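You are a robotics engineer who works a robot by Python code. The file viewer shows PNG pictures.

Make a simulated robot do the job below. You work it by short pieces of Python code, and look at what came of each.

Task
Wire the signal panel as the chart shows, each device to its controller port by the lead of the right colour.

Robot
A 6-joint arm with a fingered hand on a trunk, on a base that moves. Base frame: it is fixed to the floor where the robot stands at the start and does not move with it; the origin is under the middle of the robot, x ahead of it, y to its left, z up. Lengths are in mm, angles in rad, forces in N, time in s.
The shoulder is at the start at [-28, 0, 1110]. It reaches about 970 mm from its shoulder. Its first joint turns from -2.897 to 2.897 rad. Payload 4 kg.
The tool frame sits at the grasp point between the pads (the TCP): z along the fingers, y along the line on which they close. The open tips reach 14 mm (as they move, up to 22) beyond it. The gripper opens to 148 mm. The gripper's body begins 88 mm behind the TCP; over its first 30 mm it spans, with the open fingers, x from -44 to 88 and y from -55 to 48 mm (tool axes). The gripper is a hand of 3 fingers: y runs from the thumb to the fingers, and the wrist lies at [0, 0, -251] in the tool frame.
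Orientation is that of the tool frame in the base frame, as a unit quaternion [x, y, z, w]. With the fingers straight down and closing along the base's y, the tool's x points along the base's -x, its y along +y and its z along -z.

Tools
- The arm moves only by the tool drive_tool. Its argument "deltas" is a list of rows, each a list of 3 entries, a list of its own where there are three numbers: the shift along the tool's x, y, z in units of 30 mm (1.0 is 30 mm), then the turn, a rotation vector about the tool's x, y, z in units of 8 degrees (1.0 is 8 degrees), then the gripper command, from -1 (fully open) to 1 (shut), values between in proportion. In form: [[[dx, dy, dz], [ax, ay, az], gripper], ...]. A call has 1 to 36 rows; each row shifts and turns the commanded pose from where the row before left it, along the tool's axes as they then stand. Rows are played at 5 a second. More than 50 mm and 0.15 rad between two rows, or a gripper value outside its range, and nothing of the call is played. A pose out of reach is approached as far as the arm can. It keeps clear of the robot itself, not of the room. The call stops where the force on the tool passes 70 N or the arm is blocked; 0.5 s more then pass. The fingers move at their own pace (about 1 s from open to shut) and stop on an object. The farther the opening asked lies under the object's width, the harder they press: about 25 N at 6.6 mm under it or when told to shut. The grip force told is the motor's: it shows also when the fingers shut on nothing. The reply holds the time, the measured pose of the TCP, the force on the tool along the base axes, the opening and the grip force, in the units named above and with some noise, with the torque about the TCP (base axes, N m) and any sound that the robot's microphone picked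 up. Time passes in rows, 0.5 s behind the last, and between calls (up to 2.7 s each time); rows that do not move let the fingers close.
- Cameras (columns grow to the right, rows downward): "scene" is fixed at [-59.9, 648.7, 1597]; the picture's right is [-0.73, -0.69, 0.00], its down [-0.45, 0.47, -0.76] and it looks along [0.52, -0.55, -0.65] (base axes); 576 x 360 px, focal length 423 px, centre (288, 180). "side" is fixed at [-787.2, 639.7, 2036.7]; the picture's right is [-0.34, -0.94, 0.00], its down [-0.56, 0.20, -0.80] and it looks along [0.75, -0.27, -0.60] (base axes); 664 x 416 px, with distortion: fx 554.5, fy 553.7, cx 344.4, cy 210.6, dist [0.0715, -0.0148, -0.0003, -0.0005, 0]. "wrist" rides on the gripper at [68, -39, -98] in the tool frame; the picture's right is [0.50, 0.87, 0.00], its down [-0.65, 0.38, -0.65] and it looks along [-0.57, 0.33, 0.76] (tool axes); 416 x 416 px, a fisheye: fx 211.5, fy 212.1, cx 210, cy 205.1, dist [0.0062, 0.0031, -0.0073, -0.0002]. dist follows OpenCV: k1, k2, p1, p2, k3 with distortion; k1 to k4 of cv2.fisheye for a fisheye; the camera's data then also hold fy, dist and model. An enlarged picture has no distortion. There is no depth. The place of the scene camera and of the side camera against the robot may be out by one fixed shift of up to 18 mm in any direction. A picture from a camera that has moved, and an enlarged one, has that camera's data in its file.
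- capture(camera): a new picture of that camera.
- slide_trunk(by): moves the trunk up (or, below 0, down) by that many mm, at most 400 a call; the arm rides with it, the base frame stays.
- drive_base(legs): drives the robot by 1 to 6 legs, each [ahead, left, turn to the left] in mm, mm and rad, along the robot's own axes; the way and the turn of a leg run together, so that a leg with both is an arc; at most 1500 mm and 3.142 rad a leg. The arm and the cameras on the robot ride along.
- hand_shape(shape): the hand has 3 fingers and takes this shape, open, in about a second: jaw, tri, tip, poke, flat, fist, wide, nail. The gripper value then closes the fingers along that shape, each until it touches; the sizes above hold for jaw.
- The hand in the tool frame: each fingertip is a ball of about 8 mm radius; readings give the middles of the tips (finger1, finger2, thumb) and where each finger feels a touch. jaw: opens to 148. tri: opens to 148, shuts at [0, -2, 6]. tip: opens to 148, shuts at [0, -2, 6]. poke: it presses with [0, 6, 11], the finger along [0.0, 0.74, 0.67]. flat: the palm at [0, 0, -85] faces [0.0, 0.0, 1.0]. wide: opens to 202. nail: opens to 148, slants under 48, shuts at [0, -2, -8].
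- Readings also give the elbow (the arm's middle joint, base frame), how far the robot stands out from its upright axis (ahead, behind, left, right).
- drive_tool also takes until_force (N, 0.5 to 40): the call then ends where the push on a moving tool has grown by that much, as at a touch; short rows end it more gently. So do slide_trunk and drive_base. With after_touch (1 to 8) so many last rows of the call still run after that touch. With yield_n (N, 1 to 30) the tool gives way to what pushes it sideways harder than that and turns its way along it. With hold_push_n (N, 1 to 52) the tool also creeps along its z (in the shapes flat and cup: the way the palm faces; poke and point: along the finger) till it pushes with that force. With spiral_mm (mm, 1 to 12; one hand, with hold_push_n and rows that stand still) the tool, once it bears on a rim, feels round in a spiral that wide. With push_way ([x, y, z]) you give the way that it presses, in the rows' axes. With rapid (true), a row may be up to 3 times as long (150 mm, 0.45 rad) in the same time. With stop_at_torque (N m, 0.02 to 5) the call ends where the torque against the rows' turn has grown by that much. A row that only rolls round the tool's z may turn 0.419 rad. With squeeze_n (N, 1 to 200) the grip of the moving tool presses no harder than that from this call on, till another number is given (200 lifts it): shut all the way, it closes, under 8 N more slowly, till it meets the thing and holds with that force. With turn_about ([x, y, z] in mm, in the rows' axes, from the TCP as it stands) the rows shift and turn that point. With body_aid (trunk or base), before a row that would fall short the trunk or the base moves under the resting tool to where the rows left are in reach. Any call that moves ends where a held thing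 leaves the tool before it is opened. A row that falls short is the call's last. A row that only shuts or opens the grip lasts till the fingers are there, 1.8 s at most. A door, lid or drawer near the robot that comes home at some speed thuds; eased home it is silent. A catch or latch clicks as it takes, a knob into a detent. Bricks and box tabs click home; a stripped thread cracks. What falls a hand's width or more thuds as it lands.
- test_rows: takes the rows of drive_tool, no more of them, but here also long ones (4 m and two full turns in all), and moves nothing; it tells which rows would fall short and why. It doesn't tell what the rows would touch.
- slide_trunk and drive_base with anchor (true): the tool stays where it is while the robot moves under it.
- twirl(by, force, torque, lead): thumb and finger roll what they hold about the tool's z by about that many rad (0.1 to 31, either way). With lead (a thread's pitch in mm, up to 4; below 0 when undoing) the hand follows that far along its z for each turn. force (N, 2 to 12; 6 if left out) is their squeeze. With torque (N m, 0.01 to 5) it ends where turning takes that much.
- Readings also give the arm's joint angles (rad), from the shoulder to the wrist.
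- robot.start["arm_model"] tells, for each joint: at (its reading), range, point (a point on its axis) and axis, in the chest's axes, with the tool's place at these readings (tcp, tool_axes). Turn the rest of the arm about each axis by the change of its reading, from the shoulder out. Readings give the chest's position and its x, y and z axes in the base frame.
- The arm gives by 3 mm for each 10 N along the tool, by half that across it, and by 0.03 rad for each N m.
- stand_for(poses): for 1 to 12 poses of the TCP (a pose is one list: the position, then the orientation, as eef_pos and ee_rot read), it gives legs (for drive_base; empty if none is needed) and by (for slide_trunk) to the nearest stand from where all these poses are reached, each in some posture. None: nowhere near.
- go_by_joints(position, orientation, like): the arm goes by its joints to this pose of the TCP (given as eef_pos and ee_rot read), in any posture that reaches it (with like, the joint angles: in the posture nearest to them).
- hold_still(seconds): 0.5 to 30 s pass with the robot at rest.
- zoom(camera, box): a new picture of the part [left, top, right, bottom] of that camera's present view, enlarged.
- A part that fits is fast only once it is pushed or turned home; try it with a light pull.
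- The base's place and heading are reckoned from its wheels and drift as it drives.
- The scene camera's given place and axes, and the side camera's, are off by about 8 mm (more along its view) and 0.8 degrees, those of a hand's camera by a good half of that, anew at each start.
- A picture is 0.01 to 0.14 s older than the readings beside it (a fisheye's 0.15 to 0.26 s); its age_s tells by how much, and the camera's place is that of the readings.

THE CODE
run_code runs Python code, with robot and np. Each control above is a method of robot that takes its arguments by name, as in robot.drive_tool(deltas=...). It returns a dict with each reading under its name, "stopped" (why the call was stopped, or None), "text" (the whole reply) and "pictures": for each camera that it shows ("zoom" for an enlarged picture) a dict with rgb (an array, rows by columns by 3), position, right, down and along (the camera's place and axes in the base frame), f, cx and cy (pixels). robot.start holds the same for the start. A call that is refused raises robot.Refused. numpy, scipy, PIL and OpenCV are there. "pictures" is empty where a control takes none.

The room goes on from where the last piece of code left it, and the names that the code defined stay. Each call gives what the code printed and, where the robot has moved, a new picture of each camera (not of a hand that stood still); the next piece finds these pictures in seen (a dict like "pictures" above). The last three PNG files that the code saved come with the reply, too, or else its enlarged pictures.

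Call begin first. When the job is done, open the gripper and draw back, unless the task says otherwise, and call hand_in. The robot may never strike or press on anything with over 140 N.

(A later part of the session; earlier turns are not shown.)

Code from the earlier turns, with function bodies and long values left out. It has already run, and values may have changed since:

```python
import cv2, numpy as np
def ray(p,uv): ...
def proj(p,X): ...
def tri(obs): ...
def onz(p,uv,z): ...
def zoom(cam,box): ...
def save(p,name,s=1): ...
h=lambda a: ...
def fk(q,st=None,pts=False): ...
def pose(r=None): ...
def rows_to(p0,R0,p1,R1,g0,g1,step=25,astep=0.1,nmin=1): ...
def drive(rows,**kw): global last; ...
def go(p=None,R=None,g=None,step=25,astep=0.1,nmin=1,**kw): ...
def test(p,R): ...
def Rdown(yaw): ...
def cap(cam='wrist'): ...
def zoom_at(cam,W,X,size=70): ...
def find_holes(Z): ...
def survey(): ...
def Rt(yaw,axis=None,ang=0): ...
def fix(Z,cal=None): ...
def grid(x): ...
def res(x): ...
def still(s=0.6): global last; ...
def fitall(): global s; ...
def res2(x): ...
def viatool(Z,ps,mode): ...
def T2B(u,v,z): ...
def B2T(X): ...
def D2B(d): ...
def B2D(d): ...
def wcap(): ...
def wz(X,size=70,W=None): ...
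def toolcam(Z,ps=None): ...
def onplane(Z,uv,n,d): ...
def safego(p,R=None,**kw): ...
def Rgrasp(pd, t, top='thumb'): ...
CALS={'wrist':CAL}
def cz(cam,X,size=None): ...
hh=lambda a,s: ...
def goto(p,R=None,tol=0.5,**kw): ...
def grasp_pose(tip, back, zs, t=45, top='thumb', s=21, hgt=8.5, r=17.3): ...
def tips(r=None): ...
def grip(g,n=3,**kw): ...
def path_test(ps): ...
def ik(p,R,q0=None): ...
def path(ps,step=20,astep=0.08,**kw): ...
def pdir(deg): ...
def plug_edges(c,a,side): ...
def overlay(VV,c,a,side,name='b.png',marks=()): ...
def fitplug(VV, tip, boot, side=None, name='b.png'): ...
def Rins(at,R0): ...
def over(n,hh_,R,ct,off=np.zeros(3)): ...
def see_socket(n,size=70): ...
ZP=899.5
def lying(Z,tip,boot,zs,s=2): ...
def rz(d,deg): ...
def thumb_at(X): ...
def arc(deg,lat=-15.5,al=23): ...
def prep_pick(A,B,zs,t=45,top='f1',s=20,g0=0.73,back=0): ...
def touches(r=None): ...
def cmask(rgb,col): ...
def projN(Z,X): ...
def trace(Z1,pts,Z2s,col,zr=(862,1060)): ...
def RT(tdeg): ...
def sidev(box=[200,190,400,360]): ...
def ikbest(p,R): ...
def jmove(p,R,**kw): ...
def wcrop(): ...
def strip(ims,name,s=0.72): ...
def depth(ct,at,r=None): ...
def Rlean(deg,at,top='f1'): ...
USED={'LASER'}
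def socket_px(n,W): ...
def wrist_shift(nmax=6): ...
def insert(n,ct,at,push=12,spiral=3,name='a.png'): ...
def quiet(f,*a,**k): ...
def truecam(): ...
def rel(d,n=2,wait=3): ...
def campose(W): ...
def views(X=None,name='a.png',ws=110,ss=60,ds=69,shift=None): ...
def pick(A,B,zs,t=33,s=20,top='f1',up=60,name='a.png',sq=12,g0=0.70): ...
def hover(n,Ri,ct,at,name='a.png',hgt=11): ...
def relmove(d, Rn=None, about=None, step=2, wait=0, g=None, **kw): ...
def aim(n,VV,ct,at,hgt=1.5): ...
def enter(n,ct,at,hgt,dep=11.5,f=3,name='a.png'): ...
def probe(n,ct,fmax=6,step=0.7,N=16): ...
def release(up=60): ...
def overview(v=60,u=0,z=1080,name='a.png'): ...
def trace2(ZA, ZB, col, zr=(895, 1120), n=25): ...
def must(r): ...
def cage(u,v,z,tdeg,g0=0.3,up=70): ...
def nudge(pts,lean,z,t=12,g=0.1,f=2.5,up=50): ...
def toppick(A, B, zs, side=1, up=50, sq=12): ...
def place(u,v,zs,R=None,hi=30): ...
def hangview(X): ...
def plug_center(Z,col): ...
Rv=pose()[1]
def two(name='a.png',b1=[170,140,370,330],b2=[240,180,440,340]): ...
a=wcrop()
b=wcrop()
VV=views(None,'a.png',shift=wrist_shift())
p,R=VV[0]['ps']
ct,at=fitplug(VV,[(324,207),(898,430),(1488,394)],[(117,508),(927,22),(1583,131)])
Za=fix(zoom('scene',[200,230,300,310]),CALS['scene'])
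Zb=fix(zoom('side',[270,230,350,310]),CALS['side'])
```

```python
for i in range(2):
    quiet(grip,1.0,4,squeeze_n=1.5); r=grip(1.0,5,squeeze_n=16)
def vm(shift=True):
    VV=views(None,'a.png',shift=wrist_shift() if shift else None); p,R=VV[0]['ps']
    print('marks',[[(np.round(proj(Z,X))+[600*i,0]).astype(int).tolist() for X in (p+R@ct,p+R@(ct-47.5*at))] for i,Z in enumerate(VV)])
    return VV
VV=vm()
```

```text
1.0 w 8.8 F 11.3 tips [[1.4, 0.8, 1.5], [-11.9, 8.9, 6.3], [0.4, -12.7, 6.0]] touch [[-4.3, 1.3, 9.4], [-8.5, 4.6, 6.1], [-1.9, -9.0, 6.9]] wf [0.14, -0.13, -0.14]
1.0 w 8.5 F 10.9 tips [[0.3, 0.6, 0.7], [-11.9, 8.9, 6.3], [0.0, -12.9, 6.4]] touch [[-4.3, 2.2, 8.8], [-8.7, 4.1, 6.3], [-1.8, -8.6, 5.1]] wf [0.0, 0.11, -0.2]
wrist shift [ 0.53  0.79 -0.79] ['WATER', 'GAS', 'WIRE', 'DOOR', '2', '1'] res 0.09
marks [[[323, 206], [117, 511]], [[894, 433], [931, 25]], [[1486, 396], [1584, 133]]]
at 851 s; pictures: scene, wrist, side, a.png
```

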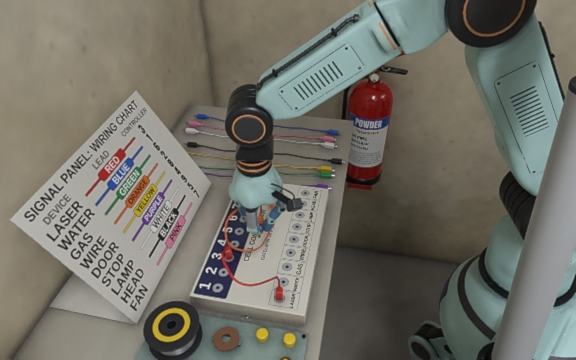

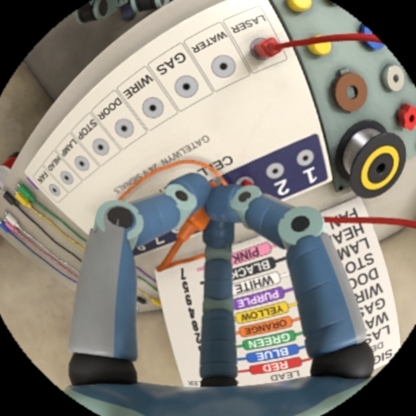

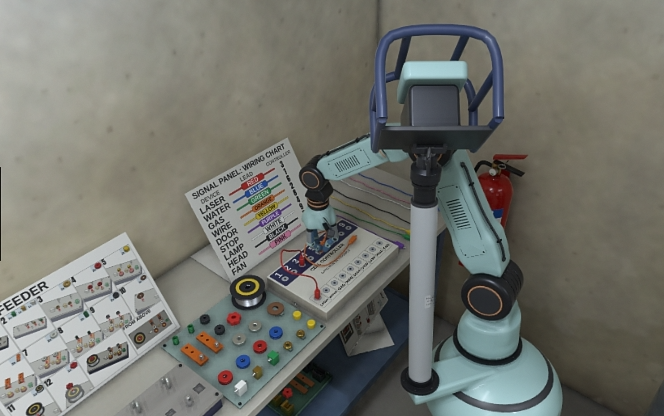

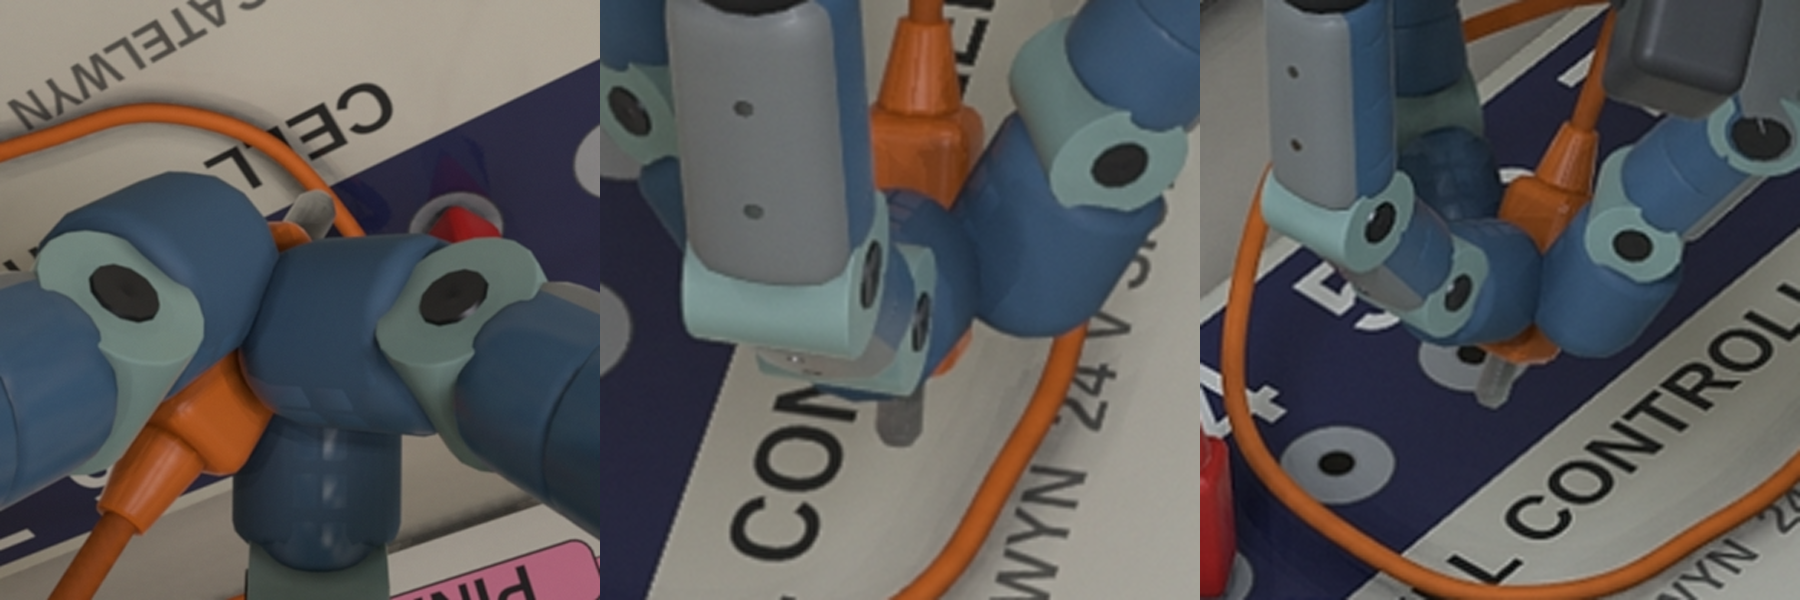

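```python
ct,at=fitplug(VV,[(315,210),(899,425),(1493,392)],[(122,515),(927,20),(1582,129)],name=None)
depth(ct,at)
quiet(grip,1.0,2,squeeze_n=13)
Ri=Rlean(40,at)
ps=[(T2B(0,75,1120),Rv),(over('2',170,Ri,ct,D2B([30,10,0])),Ri),(over('2',60,Ri,ct,D2B([25,10,0])),Ri)]
print(path_test(ps))
r=must(path(ps,step=12,until_force=3))
print(r['grasp_force'],r.get('touch'))
two()
```

```text
tip(tool) [ 1.28  1.98 28.88] axis(tool) [0.47 0.26 0.84] alpha 32.3 | tip(table) [ -7.05  75.88 980.61] axis [-0.01  0.53 -0.85] res 0.44
contacts (along from front face, above axis): [(12.0, 6.8), (15.7, 5.7), (16.8, 6.0)]
would fall short: row 4, 5 (row 4: joint 5 at its end (1 is at the shoulder); short by 22.0 mm and 0.175 rad; the last pose is in reach with the trunk moved by 50.0 mm; with body_aid the robot looks for a place from which the rows are in reach)
fingertips at the last pose, as now bent (base frame): [[413.0, 411.0, 986.0], [423.0, 400.0, 986.0], [399.0, 407.0, 986.0]]
Traceback (most recent call last):
  File "code103", line 7, in <module>
    r=must(path(ps,step=12,until_force=3))
           ~~~~^^^^^^^^^^^^^^^^^^^^^^^^^^
  File "code31", line 12, in path
    if not tx.startswith('every row'): raise Exception('unreachable: '+tx)
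                                       ^^^^^^^^^^^^^^^^^^^^^^^^^^^^^^^^^^^
Exception: unreachable: would fall short: row 4, 5 (row 4: joint 5 at its end (1 is at the shoulder); short by 22.0 mm and 0.175 rad; the last pose is in reach with the trunk moved by 50.0 mm; with body_aid the robot looks for a place from which the rows are in reach)
fingertips at the last pose, as now bent (base frame): [[413.0, 411.0, 986.0], [423.0, 400.0, 986.0], [399.0, 407.0, 986.0]]
at 851 s; pictures: scene, wrist, side
```

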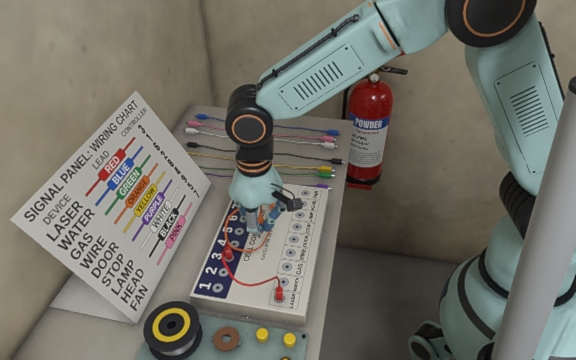

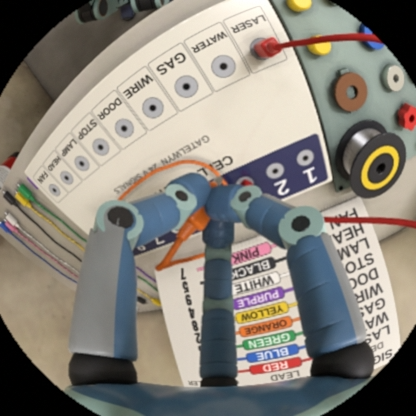

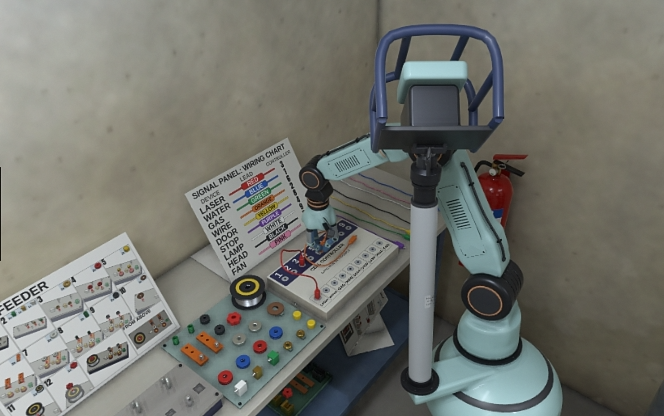

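```python
for dg in (45,55,65):
    Ri=Rlean(dg,at); R1=Rgrasp(pdir(dg),0,'f1')
    ps=[(T2B(0,75,1110),Rv),(over('2',150,R1,ct,D2B([28,10,0])),R1),(over('2',60,Ri,ct,D2B([15,8,0])),Ri),(over('2',20,Ri,ct),Ri),(over('2',-10,Ri,ct),Ri)]
    print(dg,path_test(ps)[:200],ikbest(*ps[2]))
```

```text
45 every row is in reach
fingertips at the last pose, as now bent (base frame): [[396.0, 389.0, 916.0], [407.0, 379.0, 915.0], [383.0, 384.0, 916.0]] (array([-0.88,  1.07,  0.  ,  0.59, -0.37,  1.9 ,  0.57]), np.float64(0.0))
55 every row is in reach
fingertips at the last pose, as now bent (base frame): [[393.0, 390.0, 917.0], [407.0, 381.0, 916.0], [382.0, 382.0, 916.0]] (array([-0.91,  0.99,  0.  ,  0.76, -0.43,  1.78,  0.47]), np.float64(0.0))
65 every row is in reach
fingertips at the last pose, as now bent (base frame): [[391.0, 389.0, 917.0], [406.0, 383.0, 916.0], [381.0, 380.0, 916.0]] (array([-0.94,  0.92,  0.  ,  0.91, -0.49,  1.66,  0.37]), np.float64(0.0))
at 851 s; pictures: scene, wrist, side
```

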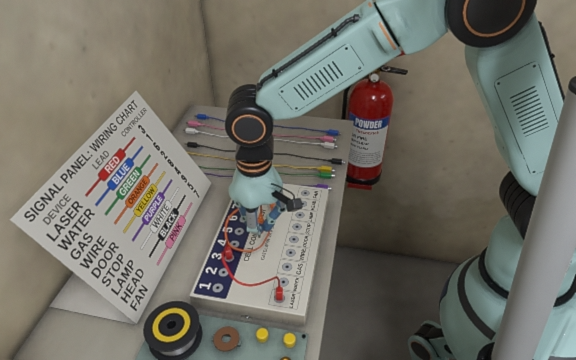

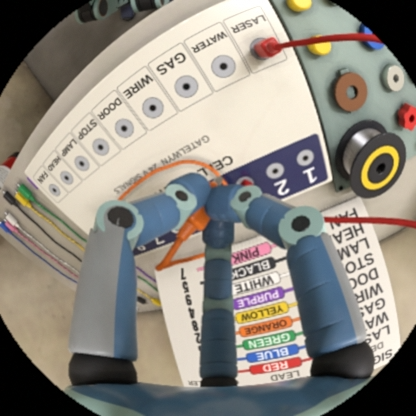

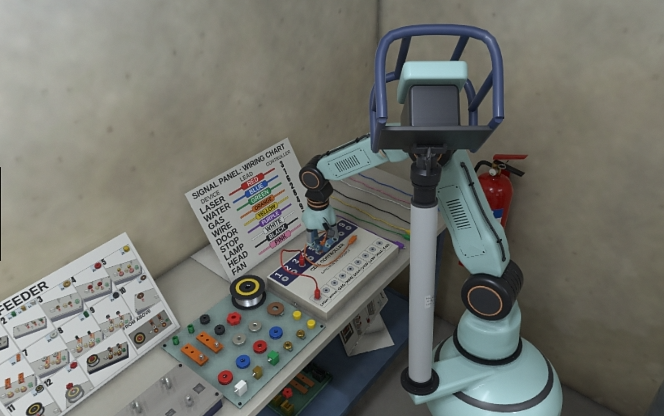

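```python
dg=58; Ri=Rlean(dg,at); R1=Rgrasp(pdir(dg),0,'f1')
ps=[(T2B(0,75,1110),Rv),(over('2',150,R1,ct,D2B([35,10,0])),R1),(over('2',55,Ri,ct,D2B([25,8,0])),Ri)]
r=must(path(ps,step=12,until_force=3))
print(r['grasp_force'],r.get('touch'))
two()
```

```text
9.3 [[-4.4, 1.9, 7.4], [-9.6, 3.6, 5.9], [-2.0, -7.9, 5.6]]
at 864 s; pictures: scene, wrist, side, a.png
```

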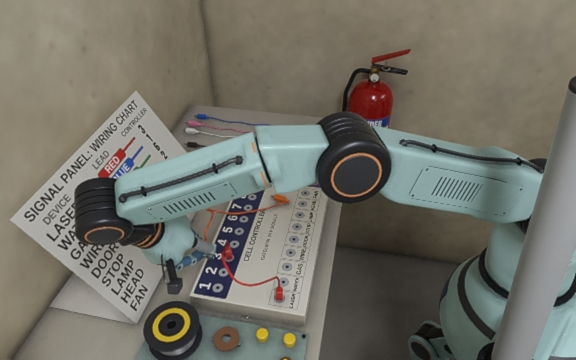

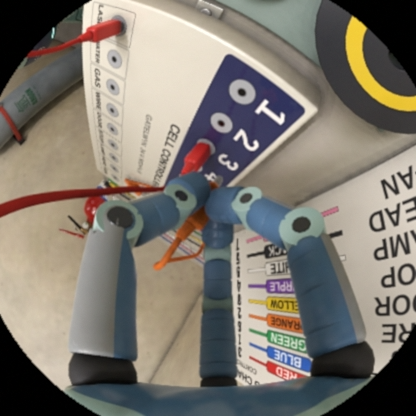

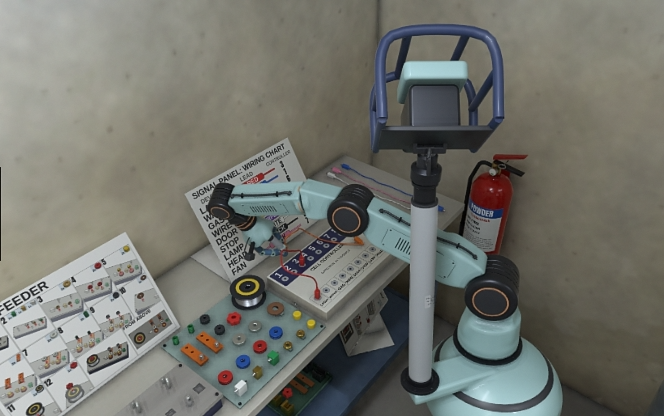

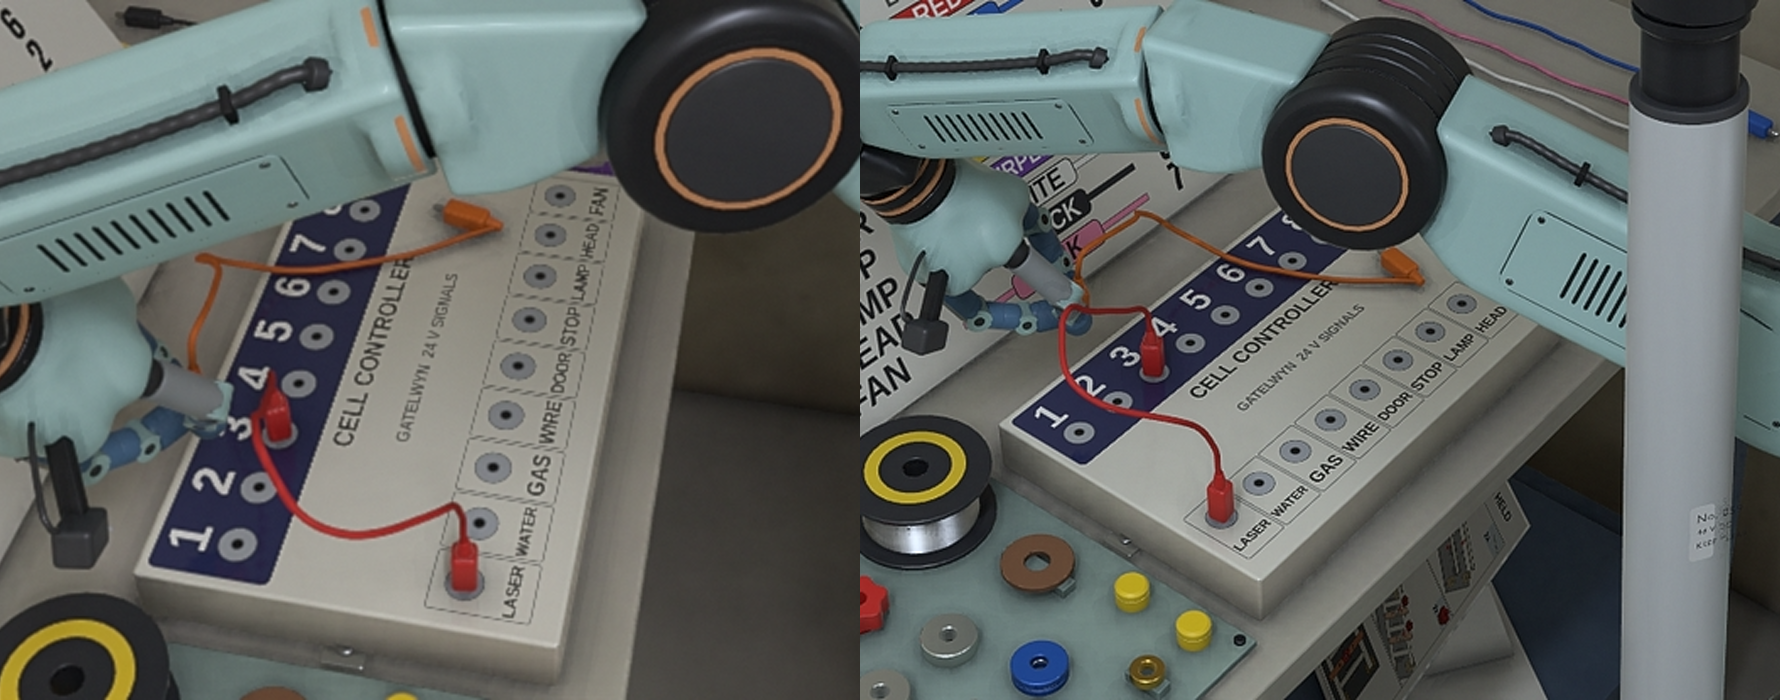

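```python
r=must(path([(over('2',25,Ri,ct),Ri)],step=5,until_force=3))
VV=hover('2',Ri,ct,at)
```

```text
wrist shift [-1.26  1.79  0.29] ['1', '2', 'WATER', 'GAS', 'WIRE', 'DOOR'] res 0.23
grip 9.3 [[-3.8, 1.1, 7.3], [-7.9, 4.1, 6.0], [-1.5, -7.7, 5.7]] tip-socket [-2.29  1.85 12.59] axis [-0.  0. -1.]
marks [[[313, 218], [138, 497]], [[968, 343], [922, 85]], [[1553, 360], [1539, 153]]]
at 868 s; pictures: scene, wrist, side, a.png
```

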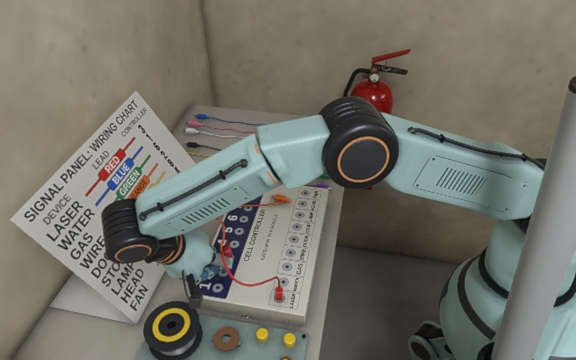

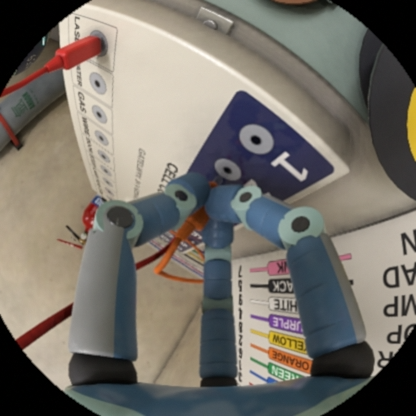

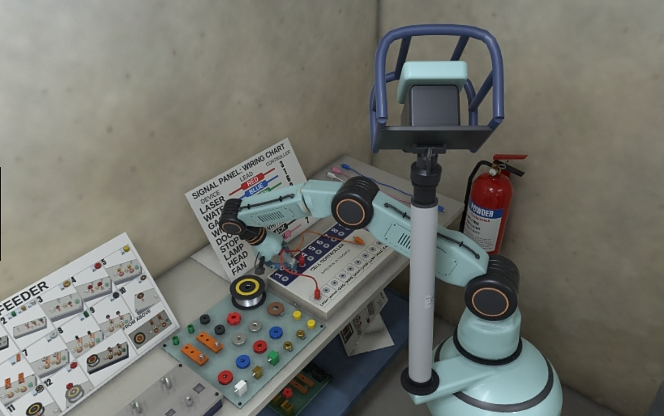

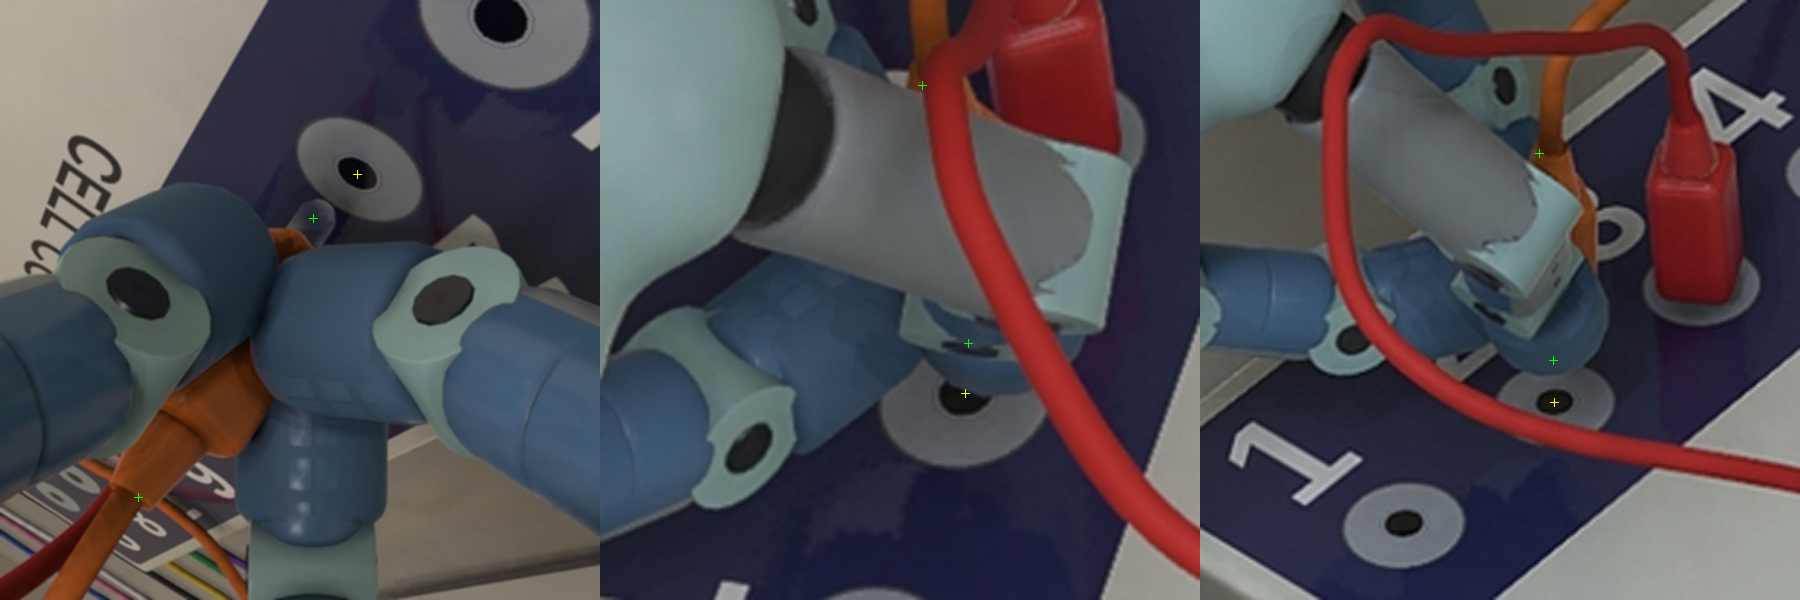

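```python
ct2,at2=fitplug(VV,[(316,217)],[(133,492),(933,88),(1550,150)],name=None)
print(ct,at)
```

```text
tip(tool) [ 1.46  2.43 29.33] axis(tool) [0.49 0.28 0.83] alpha 34.2 | tip(table) [ 60.87 116.49 911.38] axis [ 0.02  0.03 -1.  ] res 0.82
[ 1.28  1.98 28.88] [0.47 0.26 0.84]
at 868 s; pictures: none, as the robot has not moved
```

```python
ct,at=ct2,at2
quiet(grip,1.0,2,squeeze_n=16)
hg=aim('2',VV,ct,at)
VV=enter('2',ct,at,hg)
```

```text
wrist shift [-0.92  2.78 -1.53] ['1', 'WATER', 'GAS'] res 0.39
tip-socket [ 0.15 -0.99  2.72]
STOPPED: stopped in row 9: the force on the tool changed by as much as was asked; the commanded pose now lies on the row's line, as far along as the tool got
wrist shift [-0.21  0.94 -0.68] ['1', 'WATER', 'GAS', 'WIRE'] res 0.06
tip-socket [ 0.2  -0.22 -1.08] force [0.85 0.04 0.52] None None 11.0 [[-3.2, 0.2, 7.7], [-9.3, 3.7, 5.3], [-2.2, -8.2, 5.9]]
at 875 s; pictures: scene, wrist, side, a.png
```

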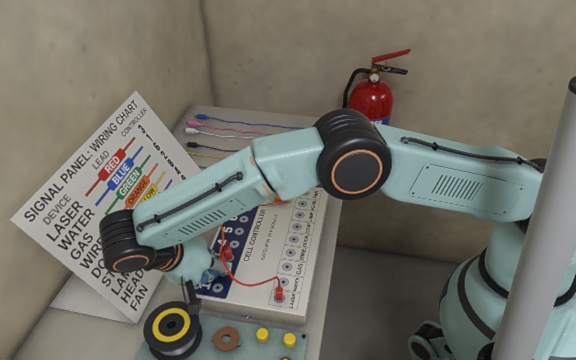

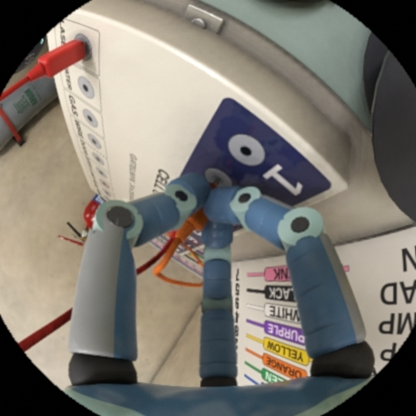

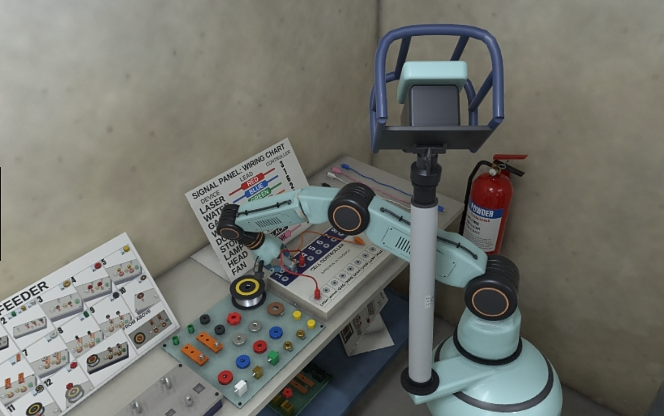

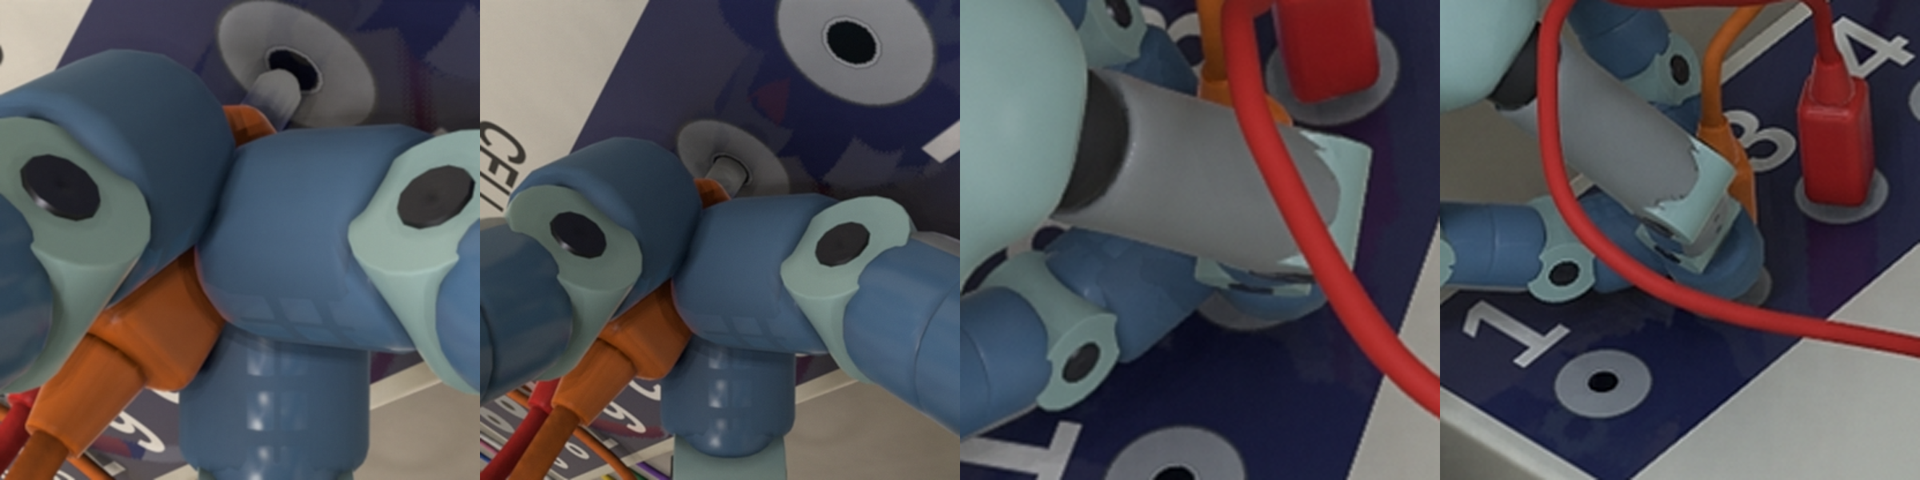

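```python
probe('2',ct,fmax=14,N=22)
save(wcrop(),'a.png',1.5)
```

```text
0 0.0 [0.74 0.08 1.09] None 10.7 [[-4.5, -0.7, 8.2], [-9.5, 3.7, 5.6], [-2.9, -8.5, 6.6]]
1 -0.5 [1.25 0.55 2.05] None 15.6 [[-3.1, -1.0, 9.4], [-9.5, 4.1, 6.7], [-1.9, -8.9, 6.0]]
2 -0.9 [0.64 1.6  3.46] None 15.6 [[-2.9, -1.2, 9.4], [-9.3, 3.5, 6.4], [-2.6, -7.9, 5.4]]
3 -1.2 [2.05 1.03 4.39] None 16.0 [[-3.3, -1.5, 8.8], [-10.6, 4.0, 6.0], [-1.9, -8.0, 6.2]]
4 -1.2 [2.18 1.05 4.69] None 15.9 [[-2.8, -2.3, 8.2], [-10.1, 2.5, 6.3], [-2.4, -7.6, 5.9]]
5 -1.5 [2.46 1.81 5.74] None 16.1 [[-3.5, -1.4, 9.3], [-10.2, 3.2, 6.0], [-2.6, -8.0, 6.4]]
6 -2.5 [1.57 1.2  5.83] None 16.0 [[-2.4, -2.1, 8.4], [-10.4, 2.6, 5.6], [-2.0, -8.7, 4.9]]
7 -2.7 [2.25 1.47 7.12] None 16.1 [[-2.9, -1.9, 9.1], [-9.8, 2.7, 5.9], [-1.9, -9.0, 6.6]]
8 -2.7 [2.09 1.75 6.43] None 15.9 [[-2.9, -2.0, 8.7], [-9.4, 3.0, 6.2], [-2.1, -8.5, 5.9]]
9 -3.1 [2.25 2.38 8.29] None 16.1 [[-4.1, -0.9, 9.0], [-10.4, 3.2, 5.4], [-2.1, -8.6, 6.7]]
10 -3.4 [2.24 2.54 9.03] None 16.0 [[-3.0, -2.1, 8.6], [-10.1, 3.3, 6.6], [-1.5, -7.3, 6.3]]
11 -4.4 [1.6  2.75 9.85] None 16.1 [[-2.6, -2.3, 8.3], [-10.5, 2.9, 6.1], [-2.2, -8.2, 6.9]]
12 -4.5 [1.17 2.17 9.9 ] None 15.8 [[-2.6, -2.1, 7.1], [-11.3, 2.5, 5.8], [-1.5, -8.4, 6.5]]
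13 -4.8 [ 2.18  2.47 10.9 ] None 16.2 [[-3.6, -2.4, 8.5], [-10.1, 4.2, 5.7], [-2.6, -8.2, 5.7]]
14 -7.3 [2.16 1.79 9.47] None 15.2 [[-2.0, -1.5, 7.9], [-10.7, 3.8, 5.7], [-1.9, -7.9, 5.5]]
15 -7.2 [1.8  1.93 8.68] None 16.2 [[-2.5, -2.2, 7.9], [-9.9, 4.6, 5.6], [-1.5, -8.7, 5.7]]
16 -7.3 [3.01 2.15 8.83] snap 16.5 [[-3.0, -2.4, 9.0], [-10.3, 3.4, 5.2], [-2.1, -7.5, 6.2]]
at 897 s; pictures: scene, wrist, side, a.png
```

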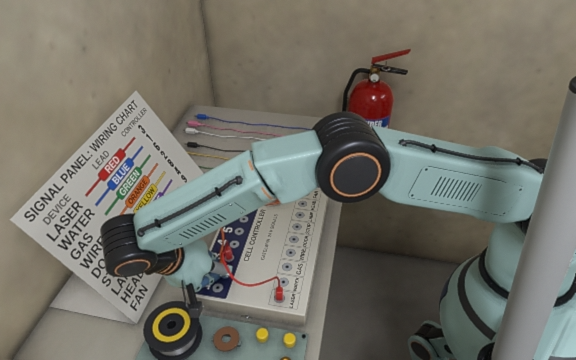

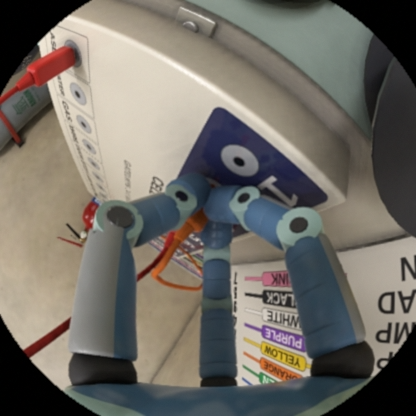

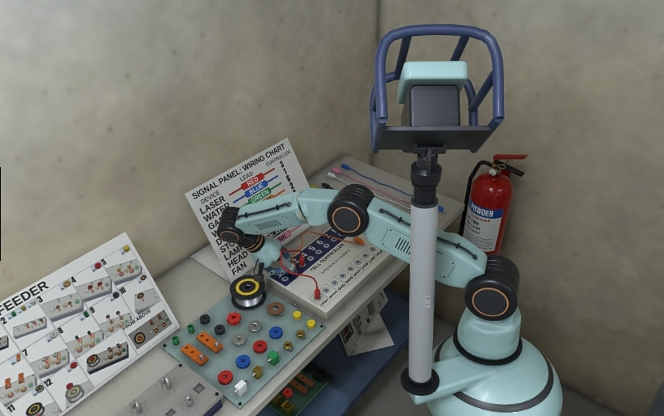

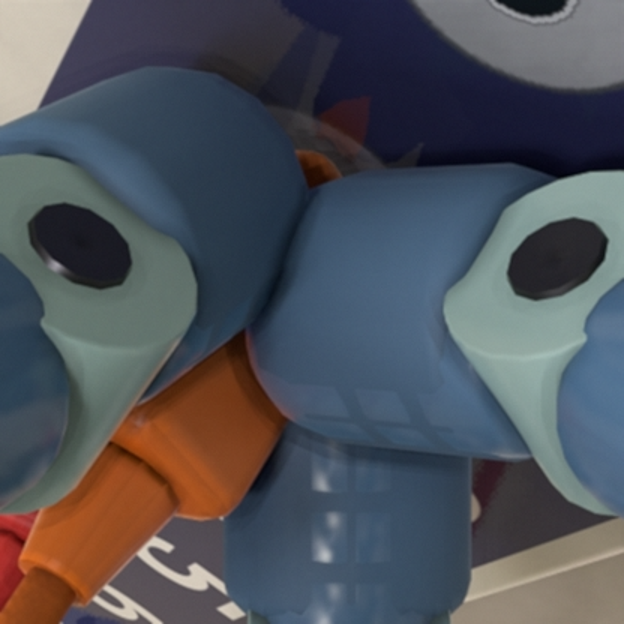

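```python
USED.add('2')
release()
p,R=pose()
r=path([(p+D2B([10,10,60]),Rgrasp(pdir(58),-10,'f1')),(T2B(70,130,1130),Rgrasp(pdir(58),0,'f1'))],step=8,until_force=2.5)
print(r.get('heard'),r.get('touch'))
two()
```

```text
eased [0.88, 3.0, 4.68] None
0.1 [[14.2, 8.2, 3.6], [-16.4, 9.8, 6.0], [-0.4, -18.2, 5.7]] [[18.1, 8.5, 9.6], None, None] [0.12, -1.08, 3.03] None
[[23.4, 13.2, 12.3], None, None] None
None None
None None
at 914 s; pictures: scene, wrist, side, a.png
```

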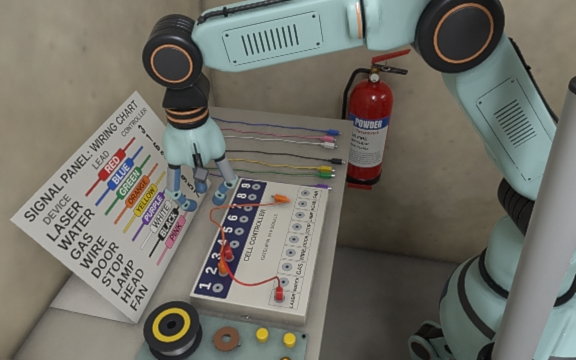

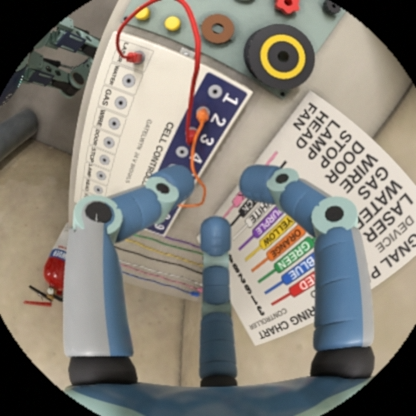

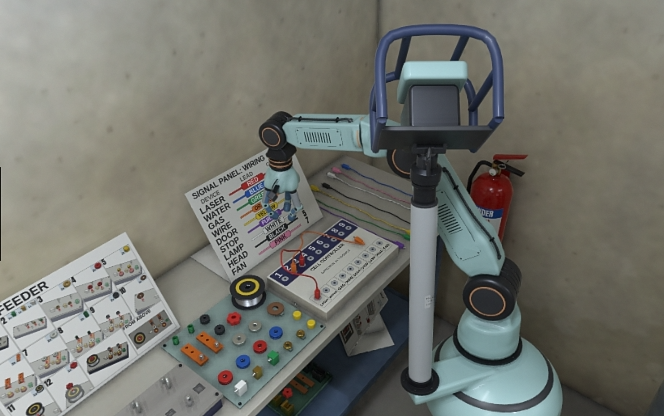

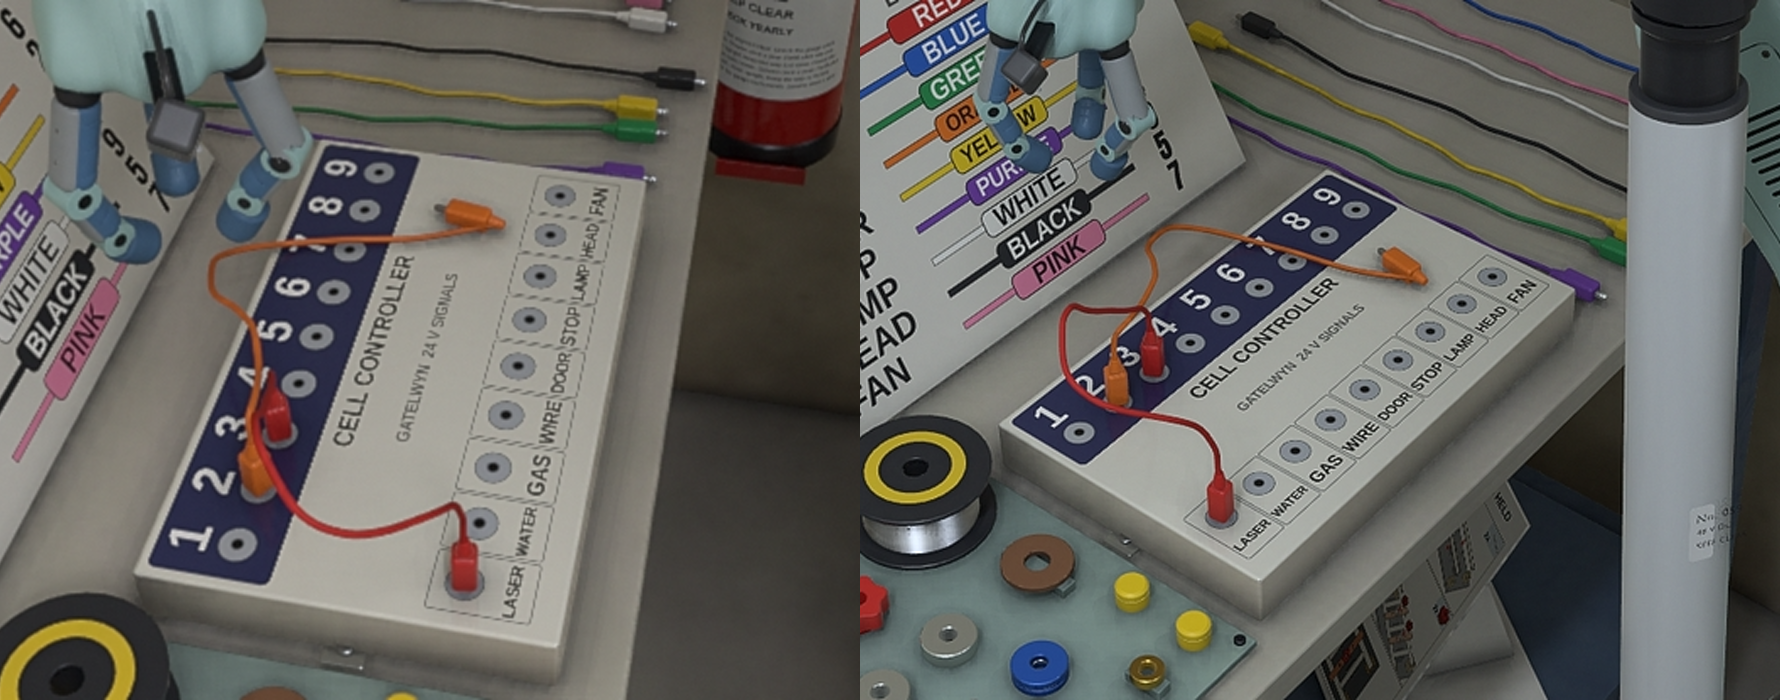

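```python
OZ,OD=overview(v=-60,u=0,z=1100)
W=wcap(); Z=wz(T2B(-5,-115,906),60,W); save(Z,'b.png',2)
```

```text
at 919 s; pictures: scene, wrist, side, a.png, b.png
```

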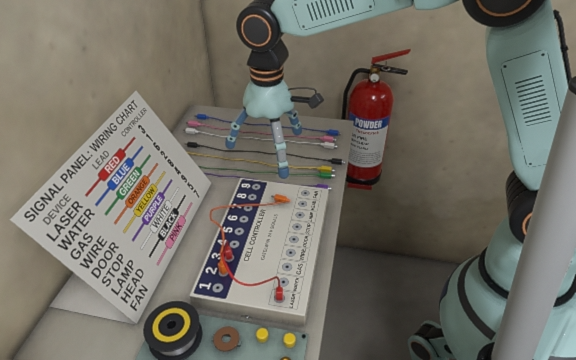

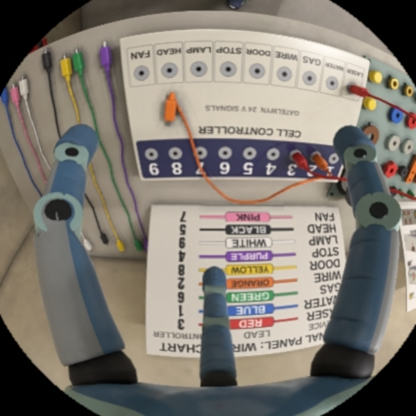

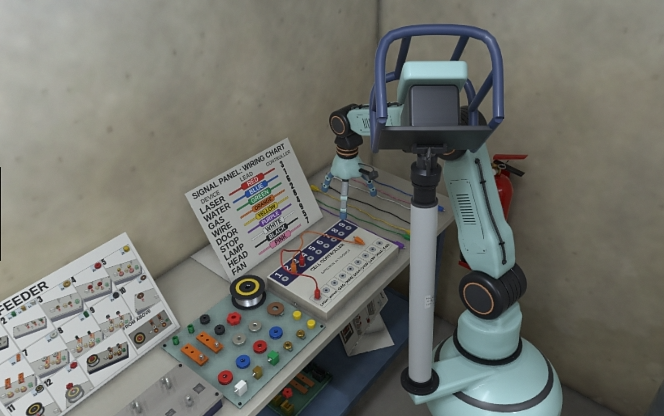

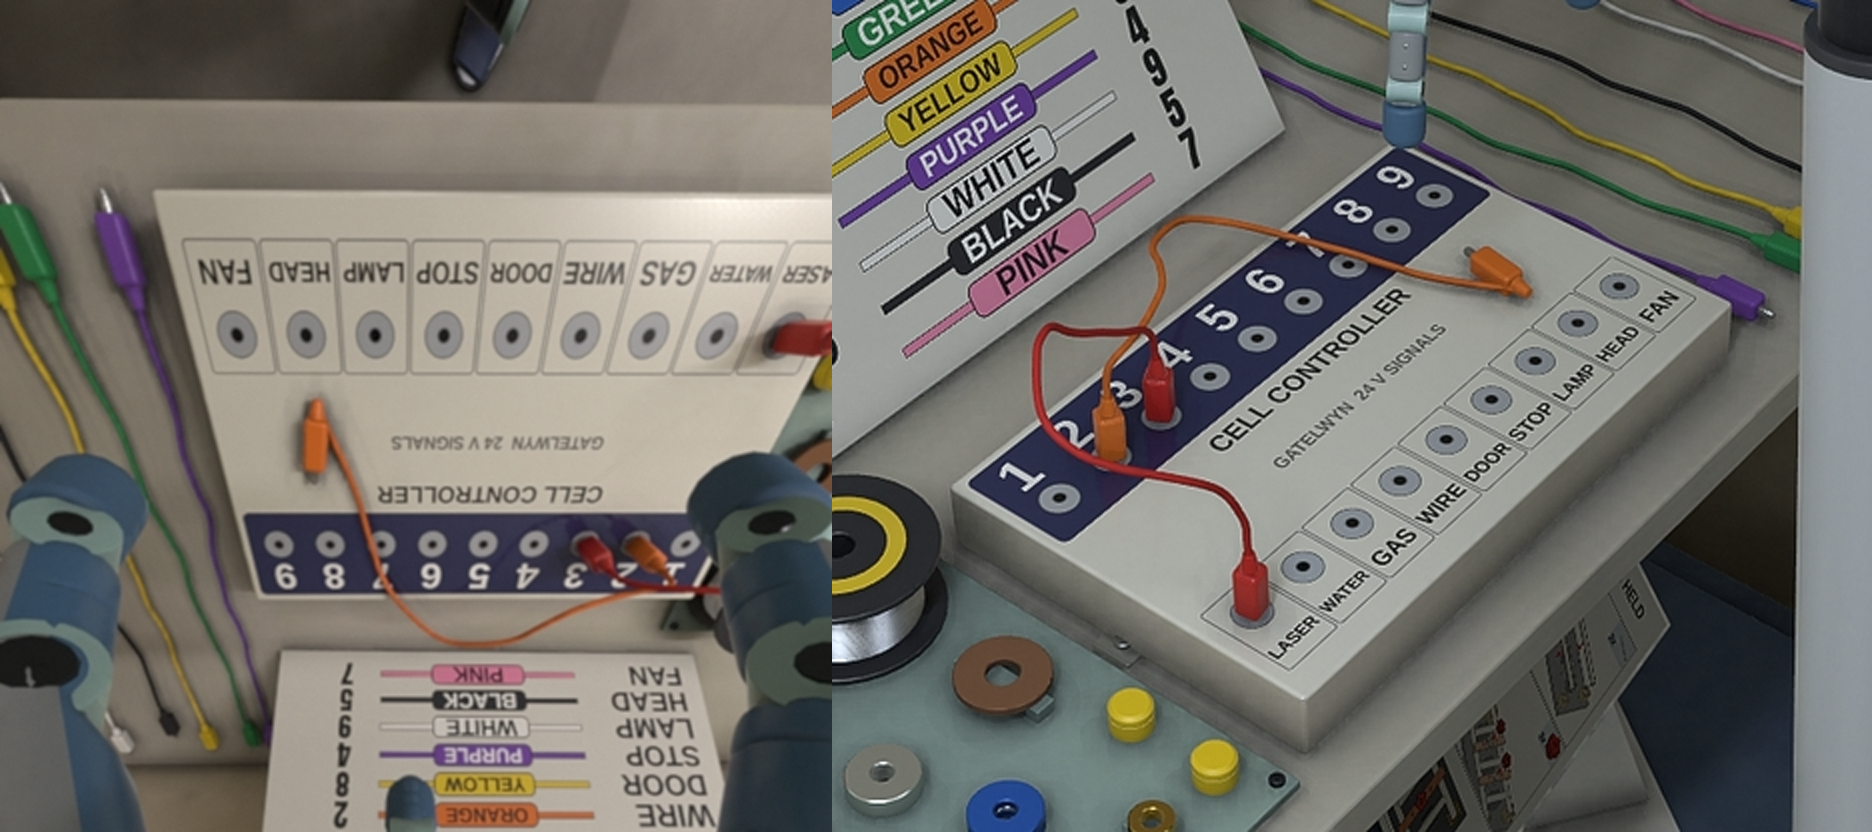

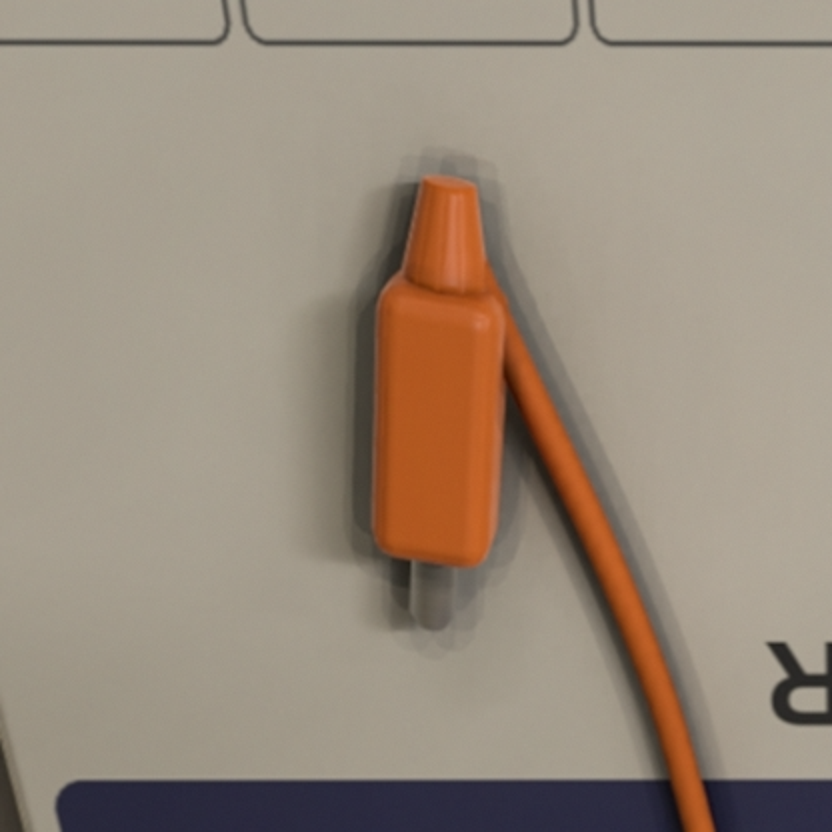

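```python
A,B=lying(Z,(432,628),(449,180),ZP)
b=B2T(B)
a=nudge([(b[0]+9,b[1]-21),(b[0]+9,b[1]+2),(b[0]+16,b[1]+18),(b[0]+28,b[1]+26)],-90,ZP+10.5)
def topview(u,v,zs=ZP,z=None,size=80,name='b.png',off=(25,10)):
    must(jmove(T2B(u+off[0],v+off[1],z or zs+130),Rdown(92.5),astep=0.12)); drive([[[0,0,0],[0,0,0],-0.6]]*4)
    W=wcap(); Z=wz(T2B(u,v,zs+7),size,W); save(Z,name,2); return Z
Z=topview(-5,-115,size=100)
```

```text
tip [  15.12 -120.04  906.3 ] boot [ -33.85 -111.76  906.3 ] len 49.7 dir -9.6
(array([-0.23,  0.45,  0.  ,  1.81,  0.23,  0.82, -2.07]), np.float64(0.0))
[ -25.77 -132.07  909.93] []
[ -6.54 -86.33 908.83] [] [-0.9, 0.5, 0.1]
at 939 s; pictures: scene, wrist, side, b.png
```

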